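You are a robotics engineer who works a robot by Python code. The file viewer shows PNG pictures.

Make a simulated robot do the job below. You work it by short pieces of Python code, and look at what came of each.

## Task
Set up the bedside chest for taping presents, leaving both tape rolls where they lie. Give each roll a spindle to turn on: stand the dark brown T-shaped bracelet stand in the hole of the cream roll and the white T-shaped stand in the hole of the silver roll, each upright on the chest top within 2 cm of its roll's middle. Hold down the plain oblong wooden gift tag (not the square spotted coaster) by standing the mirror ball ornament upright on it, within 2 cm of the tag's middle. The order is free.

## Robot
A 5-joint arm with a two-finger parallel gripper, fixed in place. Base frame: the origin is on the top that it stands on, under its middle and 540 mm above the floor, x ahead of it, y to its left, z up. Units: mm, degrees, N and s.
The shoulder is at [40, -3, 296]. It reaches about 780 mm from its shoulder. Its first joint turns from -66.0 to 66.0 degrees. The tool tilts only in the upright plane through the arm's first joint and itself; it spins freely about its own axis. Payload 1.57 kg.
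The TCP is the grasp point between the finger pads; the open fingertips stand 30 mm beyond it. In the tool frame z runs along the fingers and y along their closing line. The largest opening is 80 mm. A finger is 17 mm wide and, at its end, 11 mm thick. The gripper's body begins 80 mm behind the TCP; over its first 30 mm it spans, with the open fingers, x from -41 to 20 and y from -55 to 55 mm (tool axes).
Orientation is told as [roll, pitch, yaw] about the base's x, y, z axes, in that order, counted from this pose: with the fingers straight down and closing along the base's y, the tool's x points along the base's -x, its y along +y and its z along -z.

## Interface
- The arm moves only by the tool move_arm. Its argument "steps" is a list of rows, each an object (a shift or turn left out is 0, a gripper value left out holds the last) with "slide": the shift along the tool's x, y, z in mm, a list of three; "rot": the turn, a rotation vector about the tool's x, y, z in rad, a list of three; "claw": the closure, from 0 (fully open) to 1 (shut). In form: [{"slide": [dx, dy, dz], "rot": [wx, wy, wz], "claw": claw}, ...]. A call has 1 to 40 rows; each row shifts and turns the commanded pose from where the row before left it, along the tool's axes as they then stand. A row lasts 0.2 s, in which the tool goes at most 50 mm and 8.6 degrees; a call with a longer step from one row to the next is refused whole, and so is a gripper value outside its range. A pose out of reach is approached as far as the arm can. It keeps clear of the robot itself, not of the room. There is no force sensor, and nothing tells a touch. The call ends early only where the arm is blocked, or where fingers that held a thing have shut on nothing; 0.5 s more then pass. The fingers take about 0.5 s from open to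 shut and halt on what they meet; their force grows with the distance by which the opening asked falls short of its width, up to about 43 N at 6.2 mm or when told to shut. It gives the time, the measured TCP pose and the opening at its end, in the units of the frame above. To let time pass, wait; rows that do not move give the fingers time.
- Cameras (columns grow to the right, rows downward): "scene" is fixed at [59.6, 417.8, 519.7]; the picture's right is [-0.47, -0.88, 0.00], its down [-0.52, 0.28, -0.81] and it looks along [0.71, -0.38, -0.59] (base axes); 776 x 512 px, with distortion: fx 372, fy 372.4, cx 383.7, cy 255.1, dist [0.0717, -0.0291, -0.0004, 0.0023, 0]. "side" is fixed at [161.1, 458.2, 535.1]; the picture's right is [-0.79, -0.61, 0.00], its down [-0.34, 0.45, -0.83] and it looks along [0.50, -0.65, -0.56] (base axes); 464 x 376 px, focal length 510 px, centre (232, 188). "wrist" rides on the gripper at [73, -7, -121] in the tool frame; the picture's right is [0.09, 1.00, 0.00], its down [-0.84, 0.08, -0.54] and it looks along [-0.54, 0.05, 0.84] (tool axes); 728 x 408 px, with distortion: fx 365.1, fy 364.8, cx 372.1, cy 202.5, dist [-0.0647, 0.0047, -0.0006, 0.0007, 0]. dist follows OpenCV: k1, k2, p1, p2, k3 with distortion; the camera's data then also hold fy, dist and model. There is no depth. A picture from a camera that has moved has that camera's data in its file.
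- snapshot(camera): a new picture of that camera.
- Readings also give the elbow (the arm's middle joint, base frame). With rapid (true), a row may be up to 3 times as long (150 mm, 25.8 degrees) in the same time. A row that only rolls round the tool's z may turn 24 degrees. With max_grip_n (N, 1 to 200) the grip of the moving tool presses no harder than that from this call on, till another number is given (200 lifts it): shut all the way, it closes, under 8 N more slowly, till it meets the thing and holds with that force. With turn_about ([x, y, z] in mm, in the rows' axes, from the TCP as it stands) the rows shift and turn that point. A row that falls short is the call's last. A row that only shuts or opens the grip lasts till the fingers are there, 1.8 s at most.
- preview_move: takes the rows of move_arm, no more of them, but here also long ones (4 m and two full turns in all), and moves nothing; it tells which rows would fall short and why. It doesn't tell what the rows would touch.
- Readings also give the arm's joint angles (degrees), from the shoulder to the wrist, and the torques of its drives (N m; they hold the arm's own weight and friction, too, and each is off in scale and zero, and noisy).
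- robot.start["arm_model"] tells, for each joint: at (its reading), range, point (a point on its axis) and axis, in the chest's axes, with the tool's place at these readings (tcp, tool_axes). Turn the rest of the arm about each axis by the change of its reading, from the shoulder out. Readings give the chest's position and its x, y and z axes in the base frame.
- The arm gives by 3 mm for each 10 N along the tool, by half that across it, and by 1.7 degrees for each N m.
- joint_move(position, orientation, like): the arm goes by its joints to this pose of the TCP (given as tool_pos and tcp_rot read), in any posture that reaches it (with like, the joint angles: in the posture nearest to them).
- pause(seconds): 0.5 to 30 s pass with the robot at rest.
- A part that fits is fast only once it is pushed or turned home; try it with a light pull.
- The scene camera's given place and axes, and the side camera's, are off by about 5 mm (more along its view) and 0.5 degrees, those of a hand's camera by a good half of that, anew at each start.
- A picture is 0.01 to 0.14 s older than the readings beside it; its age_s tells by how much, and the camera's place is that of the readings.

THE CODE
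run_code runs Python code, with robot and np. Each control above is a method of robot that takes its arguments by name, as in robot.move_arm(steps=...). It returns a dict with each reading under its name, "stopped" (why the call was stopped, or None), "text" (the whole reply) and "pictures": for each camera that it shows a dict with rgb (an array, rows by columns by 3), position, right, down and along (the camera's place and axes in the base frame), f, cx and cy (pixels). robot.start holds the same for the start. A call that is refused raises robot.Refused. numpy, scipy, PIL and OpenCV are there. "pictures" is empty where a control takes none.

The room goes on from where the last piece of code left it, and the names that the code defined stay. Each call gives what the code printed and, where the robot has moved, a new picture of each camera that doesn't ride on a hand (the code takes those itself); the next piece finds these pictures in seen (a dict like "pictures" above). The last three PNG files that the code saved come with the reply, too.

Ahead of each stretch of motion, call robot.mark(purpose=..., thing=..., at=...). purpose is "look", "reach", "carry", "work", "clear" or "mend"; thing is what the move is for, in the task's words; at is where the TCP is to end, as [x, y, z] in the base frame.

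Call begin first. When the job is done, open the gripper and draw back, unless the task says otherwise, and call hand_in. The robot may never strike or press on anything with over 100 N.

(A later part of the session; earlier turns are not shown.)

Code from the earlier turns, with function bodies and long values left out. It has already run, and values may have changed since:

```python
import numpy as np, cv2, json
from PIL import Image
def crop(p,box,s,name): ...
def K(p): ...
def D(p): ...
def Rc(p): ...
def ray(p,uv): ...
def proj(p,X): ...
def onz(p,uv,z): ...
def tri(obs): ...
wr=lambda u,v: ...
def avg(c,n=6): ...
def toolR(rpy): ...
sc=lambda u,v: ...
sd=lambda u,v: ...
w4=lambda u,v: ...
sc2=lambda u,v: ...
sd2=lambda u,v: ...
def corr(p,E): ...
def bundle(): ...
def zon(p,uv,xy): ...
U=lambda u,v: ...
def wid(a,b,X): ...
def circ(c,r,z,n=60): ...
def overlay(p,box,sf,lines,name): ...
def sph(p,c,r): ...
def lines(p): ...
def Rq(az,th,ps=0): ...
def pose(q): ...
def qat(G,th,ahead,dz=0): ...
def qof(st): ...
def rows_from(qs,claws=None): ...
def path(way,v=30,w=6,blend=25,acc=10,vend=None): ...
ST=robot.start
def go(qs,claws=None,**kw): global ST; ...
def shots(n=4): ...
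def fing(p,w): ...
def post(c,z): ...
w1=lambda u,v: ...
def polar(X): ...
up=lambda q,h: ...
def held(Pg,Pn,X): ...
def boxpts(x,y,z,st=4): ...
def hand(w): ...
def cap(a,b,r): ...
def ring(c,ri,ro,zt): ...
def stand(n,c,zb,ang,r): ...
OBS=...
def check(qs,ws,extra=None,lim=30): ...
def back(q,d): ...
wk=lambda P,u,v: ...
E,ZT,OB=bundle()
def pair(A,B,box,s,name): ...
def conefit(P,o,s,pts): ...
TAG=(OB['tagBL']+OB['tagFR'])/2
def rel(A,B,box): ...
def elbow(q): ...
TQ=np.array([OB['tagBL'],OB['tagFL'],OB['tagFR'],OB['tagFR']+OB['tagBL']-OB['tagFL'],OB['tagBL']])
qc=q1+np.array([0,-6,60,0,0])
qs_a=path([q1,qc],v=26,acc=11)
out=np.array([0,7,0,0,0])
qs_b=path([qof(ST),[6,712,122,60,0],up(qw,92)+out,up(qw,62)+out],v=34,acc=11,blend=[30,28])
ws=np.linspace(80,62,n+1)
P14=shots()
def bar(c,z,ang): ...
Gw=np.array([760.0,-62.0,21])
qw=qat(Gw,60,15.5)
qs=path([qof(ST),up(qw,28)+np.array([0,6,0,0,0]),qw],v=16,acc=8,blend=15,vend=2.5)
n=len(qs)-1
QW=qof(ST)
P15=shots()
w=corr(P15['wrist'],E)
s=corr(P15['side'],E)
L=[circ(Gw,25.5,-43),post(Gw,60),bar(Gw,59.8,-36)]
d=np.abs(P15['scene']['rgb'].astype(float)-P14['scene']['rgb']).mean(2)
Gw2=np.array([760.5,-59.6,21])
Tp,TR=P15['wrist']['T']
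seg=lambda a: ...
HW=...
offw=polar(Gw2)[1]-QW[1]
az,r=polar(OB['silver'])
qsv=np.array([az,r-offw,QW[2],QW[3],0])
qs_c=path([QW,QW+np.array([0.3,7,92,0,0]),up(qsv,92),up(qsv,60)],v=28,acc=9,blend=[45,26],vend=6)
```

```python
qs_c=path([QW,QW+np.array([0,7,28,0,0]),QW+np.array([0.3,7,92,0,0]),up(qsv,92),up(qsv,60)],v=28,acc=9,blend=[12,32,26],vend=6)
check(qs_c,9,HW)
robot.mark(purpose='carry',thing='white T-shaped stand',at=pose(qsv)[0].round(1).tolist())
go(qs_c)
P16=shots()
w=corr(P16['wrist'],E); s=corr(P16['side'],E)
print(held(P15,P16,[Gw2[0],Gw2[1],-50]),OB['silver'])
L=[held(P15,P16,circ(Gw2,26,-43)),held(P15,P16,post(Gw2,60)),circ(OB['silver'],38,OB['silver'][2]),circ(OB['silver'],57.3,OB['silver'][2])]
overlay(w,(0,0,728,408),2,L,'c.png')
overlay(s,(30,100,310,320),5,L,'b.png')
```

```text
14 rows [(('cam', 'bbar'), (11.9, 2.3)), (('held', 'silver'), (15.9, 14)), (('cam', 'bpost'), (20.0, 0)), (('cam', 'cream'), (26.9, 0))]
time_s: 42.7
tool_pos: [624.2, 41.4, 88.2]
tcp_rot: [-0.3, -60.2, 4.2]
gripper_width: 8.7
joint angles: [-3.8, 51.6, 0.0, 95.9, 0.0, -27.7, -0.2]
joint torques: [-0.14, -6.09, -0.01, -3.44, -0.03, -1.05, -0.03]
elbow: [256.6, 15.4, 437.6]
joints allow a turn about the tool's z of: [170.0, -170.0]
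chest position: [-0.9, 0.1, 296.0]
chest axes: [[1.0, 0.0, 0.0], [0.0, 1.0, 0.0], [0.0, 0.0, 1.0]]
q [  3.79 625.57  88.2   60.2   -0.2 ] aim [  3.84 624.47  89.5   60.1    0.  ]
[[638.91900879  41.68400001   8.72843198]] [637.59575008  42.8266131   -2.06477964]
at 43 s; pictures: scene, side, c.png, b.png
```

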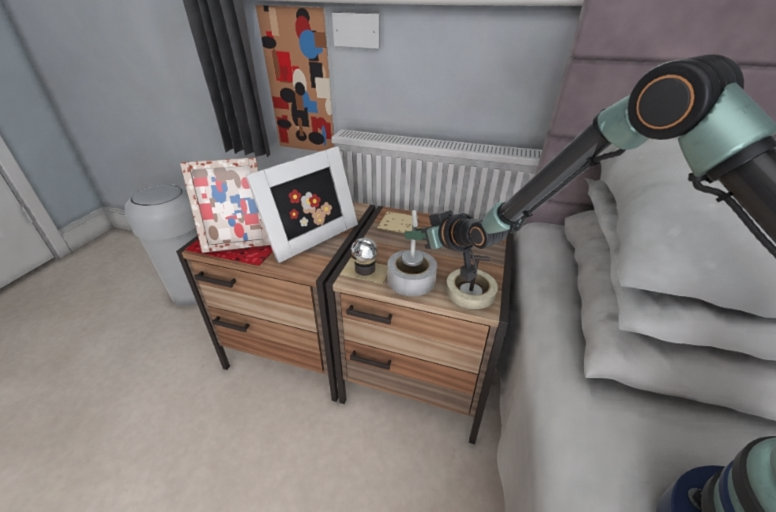

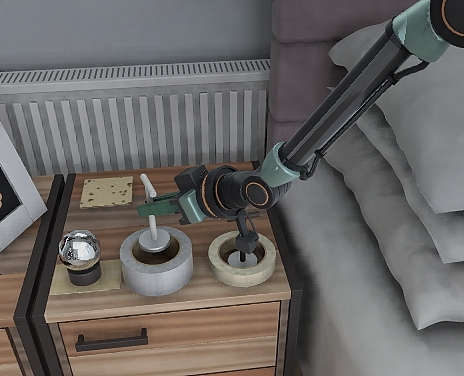

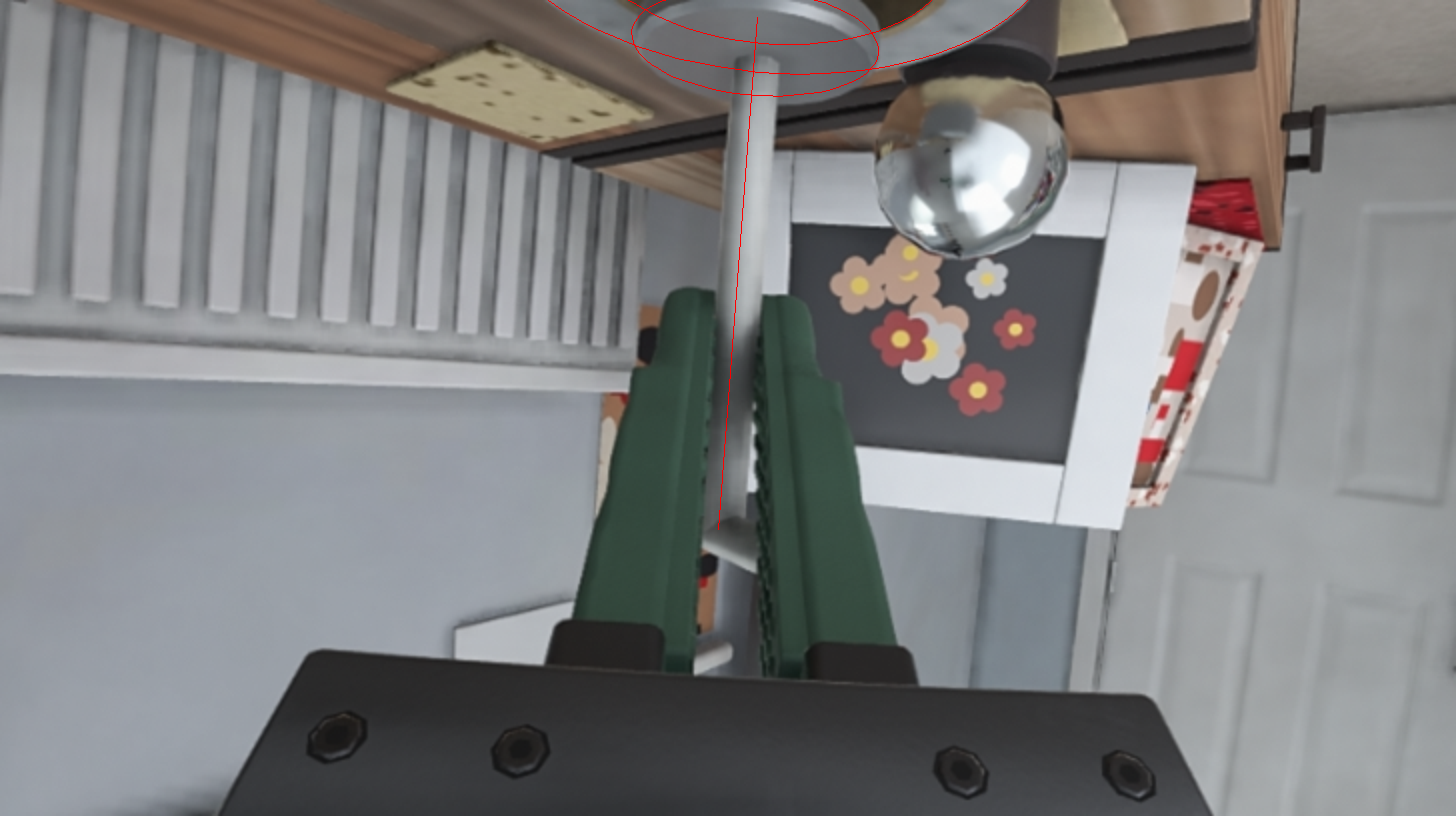

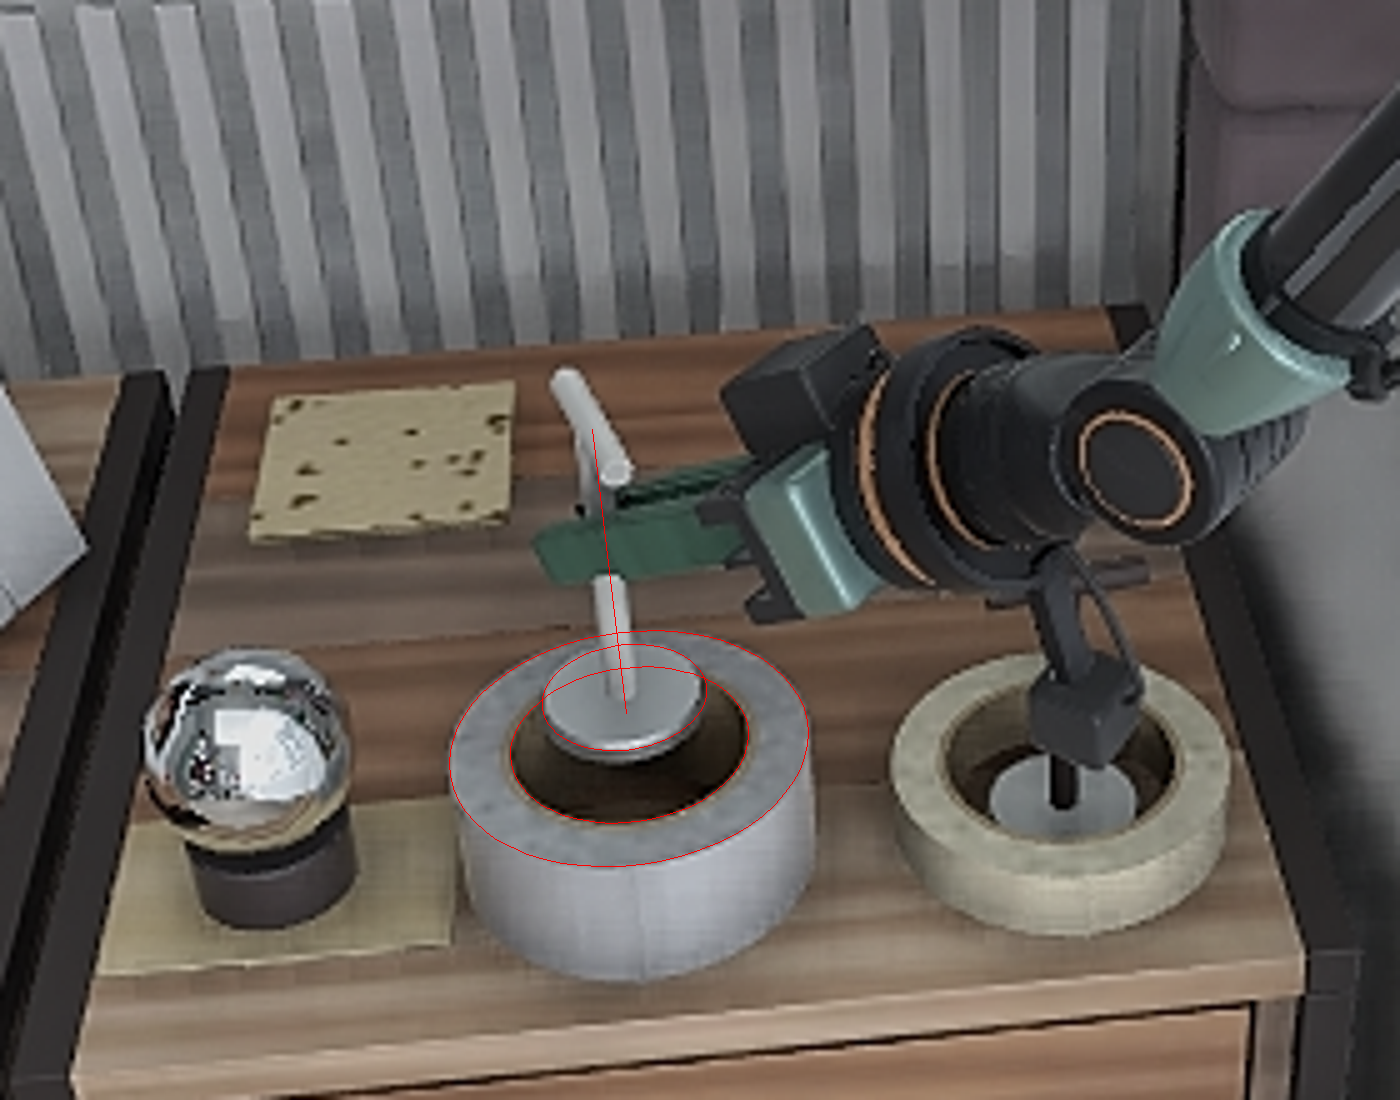

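```python
qsv=np.array([3.92,624.5,QW[2]-0.3,QW[3],0])
robot.mark(purpose='carry',thing='white T-shaped stand',at=pose(qsv)[0].round(1).tolist())
go(path([qof(ST),qsv],v=16,acc=7,vend=2.2))
P17=shots()
w=corr(P17['wrist'],E); s=corr(P17['side'],E)
Wc=held(P15,P17,[Gw2[0],Gw2[1],-50])[0]; print(Wc)
L=[held(P15,P17,post(Gw2,60)),circ(OB['silver'],38,OB['silver'][2]),circ(OB['silver'],57.3,OB['silver'][2])]
overlay(w,(0,0,728,408),2,L,'c.png')
overlay(s,(30,100,310,320),5,L,'b.png')
OBS.update(stand('w',Wc,59.8,-28,5.2))
q1=qof(ST)
qs_o=path([q1,back(q1,66),back(q1,66)+np.array([0,-50,110,-8,0])],v=30,acc=10,blend=22)
check(qs_o,34)
```

```text
time_s: 44.8
tool_pos: [621.9, 41.7, 28.8]
tcp_rot: [-0.4, -60.2, 4.2]
gripper_width: 8.7
joint angles: [-3.9, 62.3, 0.0, 90.8, 0.0, -33.2, -0.2]
joint torques: [-0.13, -6.21, 0.1, -2.91, -0.04, -1.2, -0.07]
elbow: [278.5, 21.9, 395.8]
joints allow a turn about the tool's z of: [170.0, -170.0]
chest position: [-0.9, 0.1, 296.0]
chest axes: [[1.0, 0.0, 0.0], [0.0, 1.0, 0.0], [0.0, 0.0, 1.0]]
q [  3.84 623.3   28.8   60.2   -0.18] aim [  3.92 624.5   29.2   60.1    0.  ]
[636.62441843  41.89295655 -50.67083911]
10 rows [(('fing', 'wbar'), (8.5, 0)), (('fing', 'wpost'), (11.0, 2)), (('body', 'bbar'), (11.4, 0)), (('fing', 'silver'), (11.7, 0))]
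at 45 s; pictures: scene, side, c.png, b.png
```

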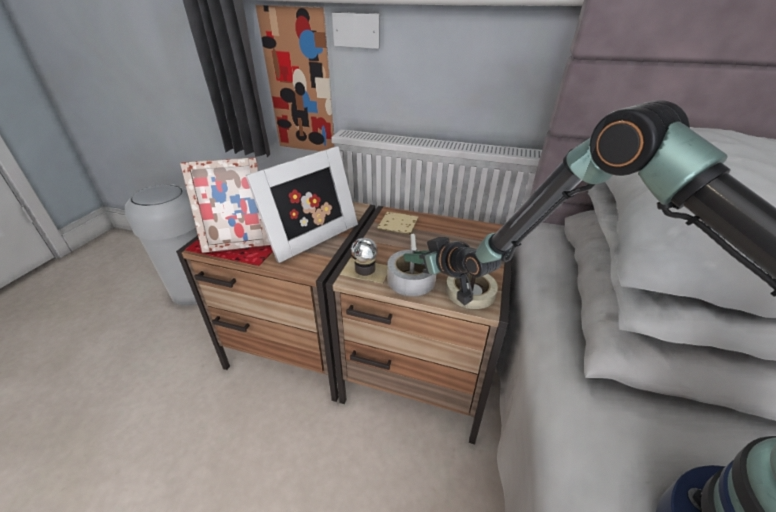

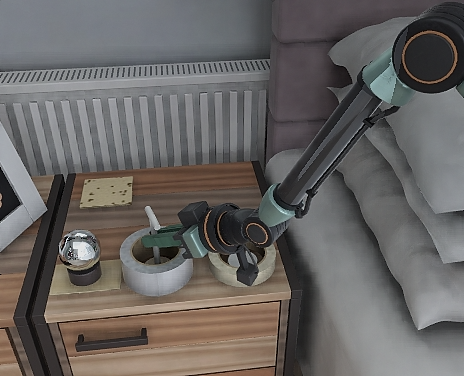

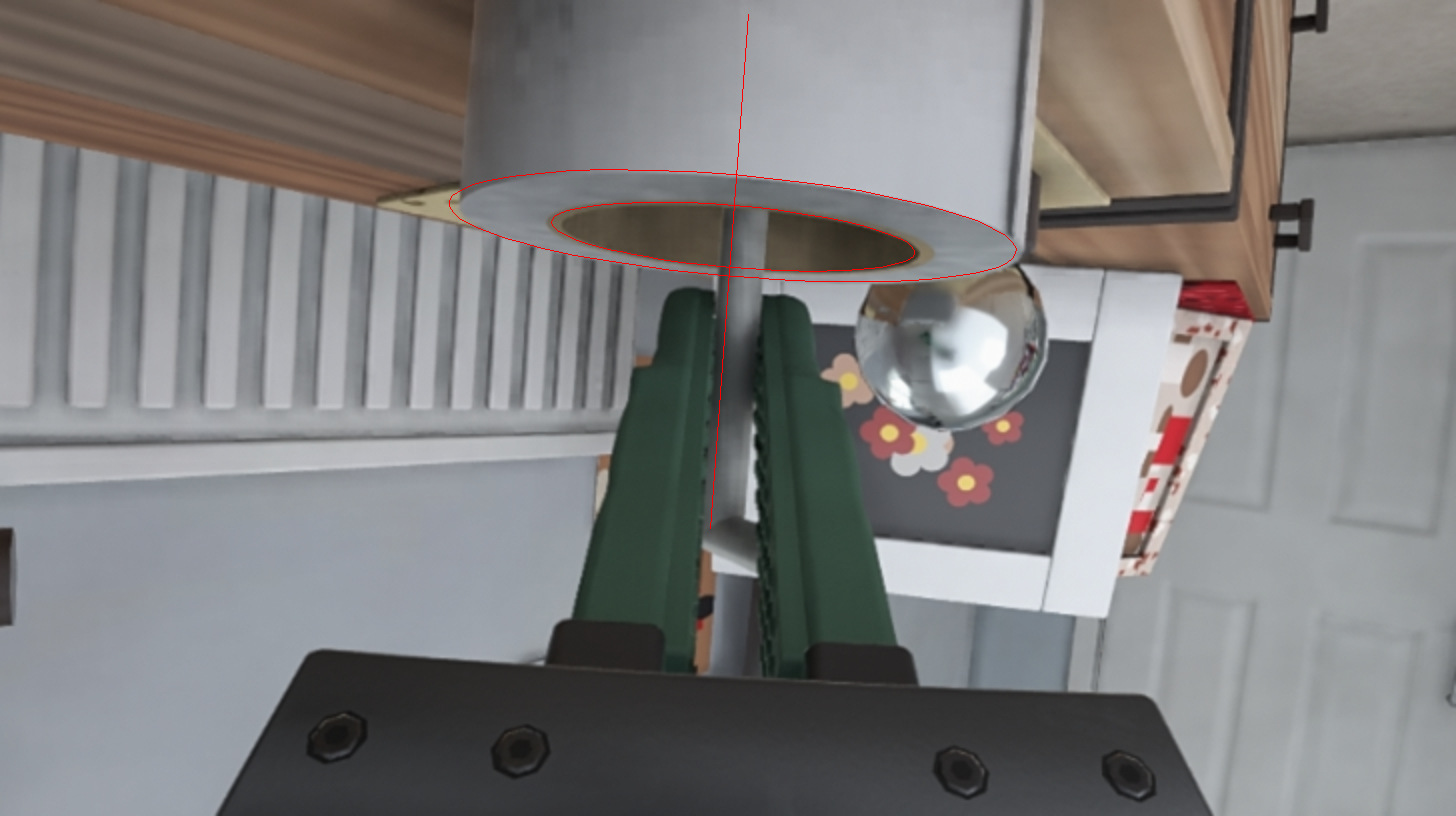

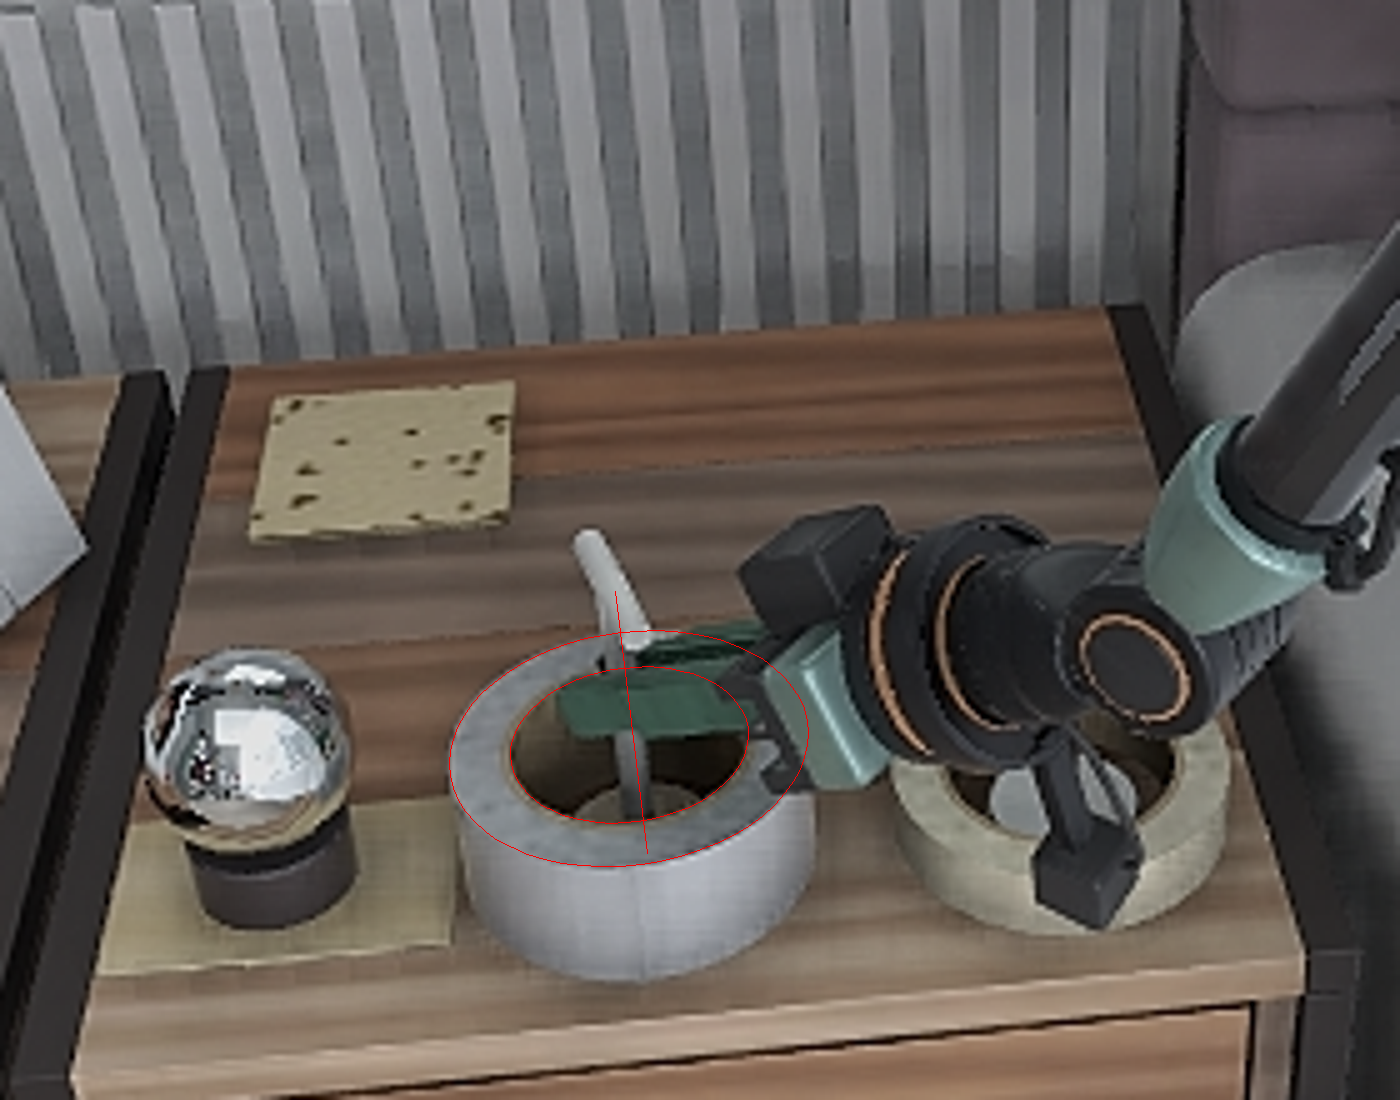

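```python
qe=back(q1,70)+np.array([0,-70,135,-28,0])
qs_o=path([q1,back(q1,70),qe],v=32,acc=10,blend=22)
n=len(qs_o)-1; ws=np.interp(np.arange(n+1),[0,5,n-1,n],[34,34,80,80])
check(qs_o,ws)
robot.mark(purpose='clear',thing='white T-shaped stand',at=pose(qe)[0].round(1).tolist())
go(np.vstack([qs_o[0],qs_o]),claws=1-ws/80)
P18=shots()
w=corr(P18['wrist'],E); s=corr(P18['side'],E); c=corr(P18['scene'],E)
L=[post(OB['silver'],60),post(OB['cream'],50),circ(OB['silver'],38,OB['silver'][2]),circ(OB['cream'],38,OB['cream'][2]),TQ,circ(TAG,26,-47)]
overlay(w,(0,0,728,408),2,L,'c.png')
overlay(s,(30,130,310,320),5,L,'b.png')
overlay(c,(320,180,530,330),6,L,'a.png')
```

```text
11 rows [(('fing', 'wbar'), (8.5, 0)), (('fing', 'wpost'), (11.0, 2)), (('body', 'bbar'), (11.4, 0)), (('fing', 'silver'), (11.7, 0))]
time_s: 47.8
tool_pos: [492.4, 32.3, 199.4]
tcp_rot: [-0.1, -32.0, 4.0]
gripper_width: 79.7
joint angles: [-3.8, 13.2, 0.0, 113.0, 0.0, 21.8, -0.1]
joint torques: [-0.31, -3.81, 0.03, -3.3, -0.02, -0.68, -0.04]
elbow: [120.3, 8.0, 541.6]
joints allow a turn about the tool's z of: [170.0, -170.0]
chest position: [-0.9, 0.1, 296.0]
chest axes: [[1.0, 0.0, 0.0], [0.0, 1.0, 0.0], [0.0, 0.0, 1.0]]
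q [  3.75 493.46 199.4   32.    -0.21] aim [  3.84 492.55 198.59  32.2   -0.18]
at 48 s; pictures: scene, side, c.png, b.png, a.png
```

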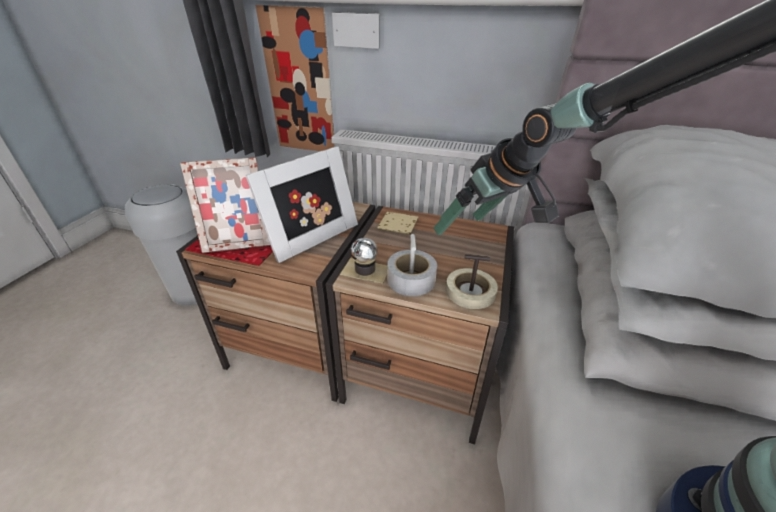

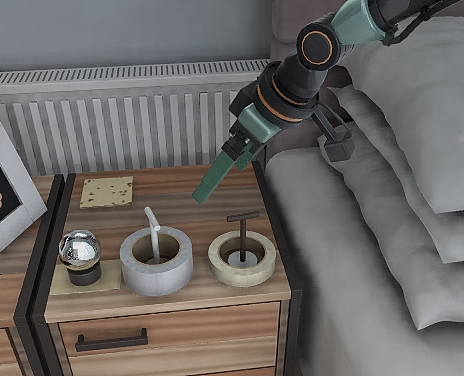

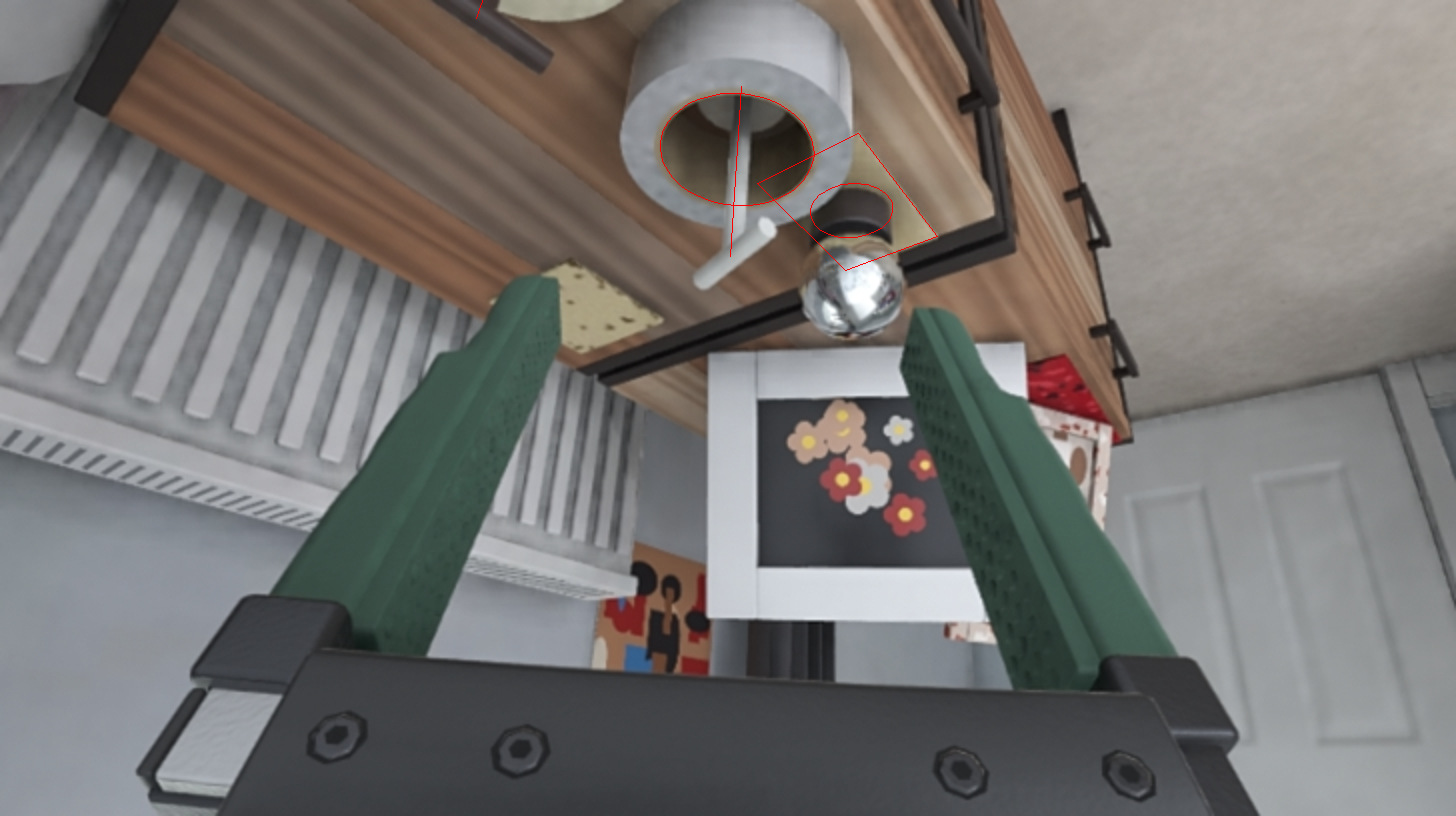

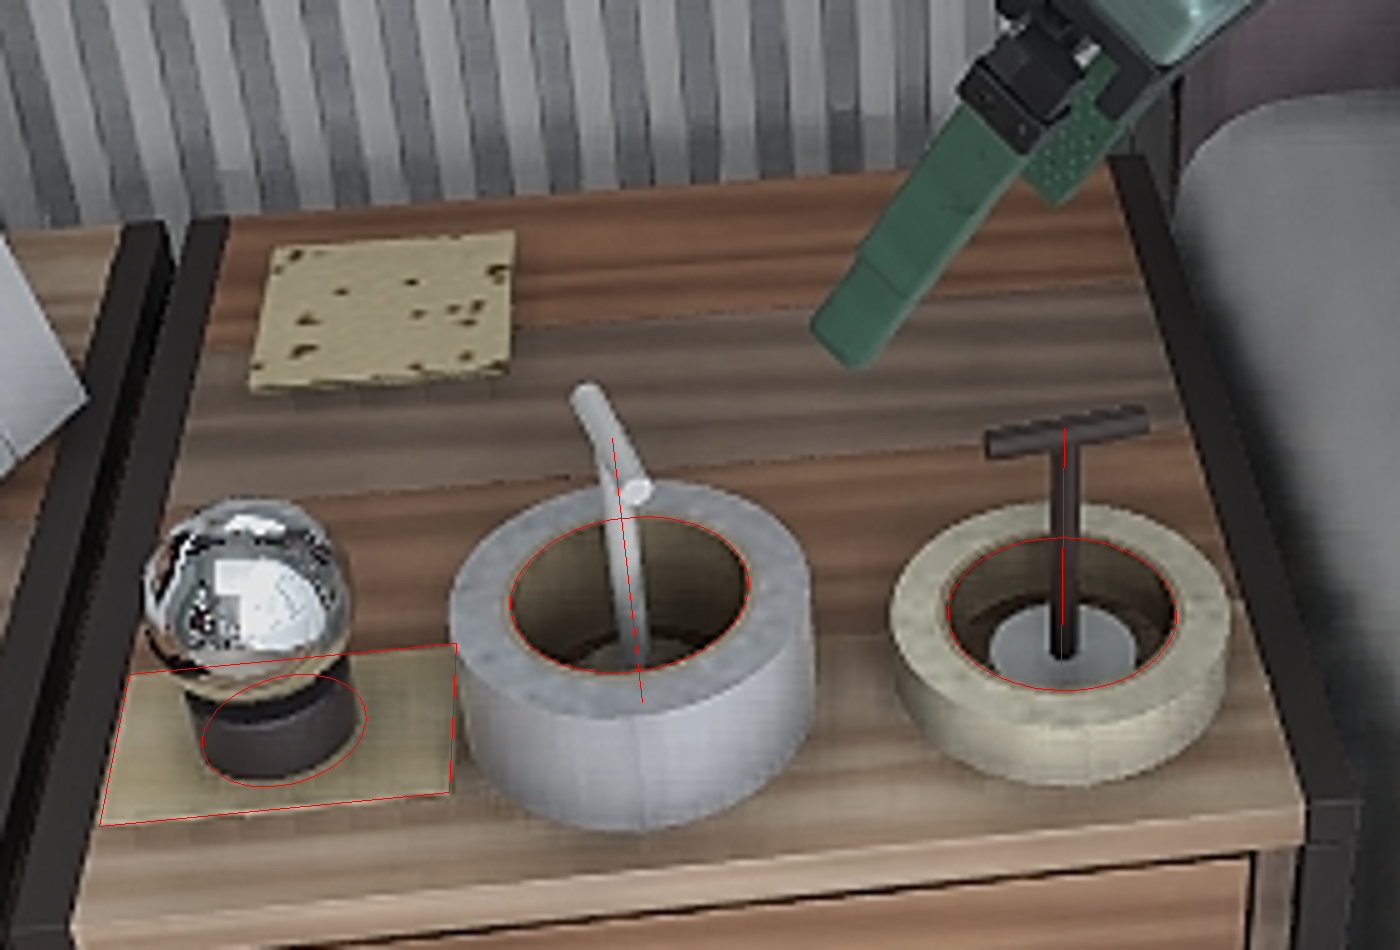

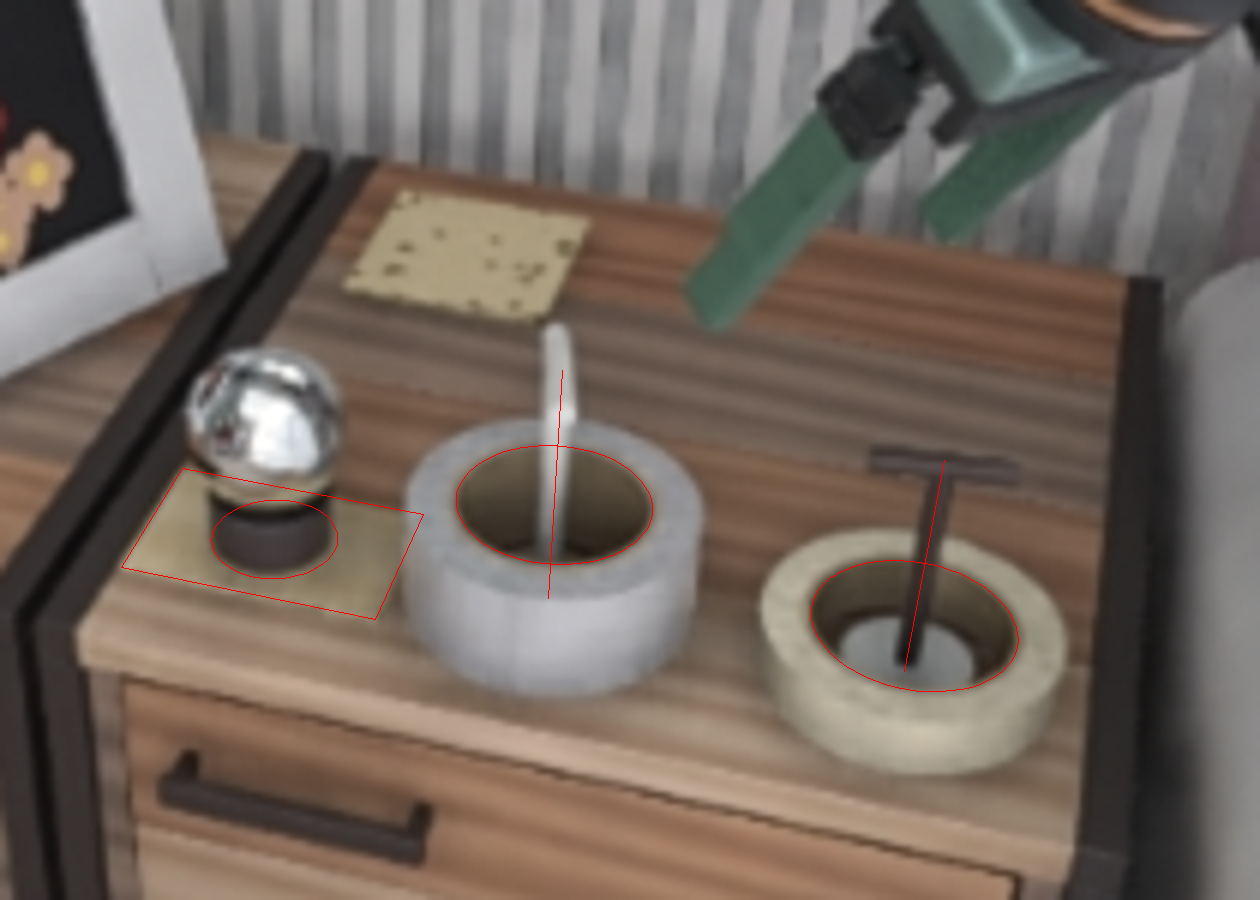

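Request:
hand_in()

```text
Handed in.
```

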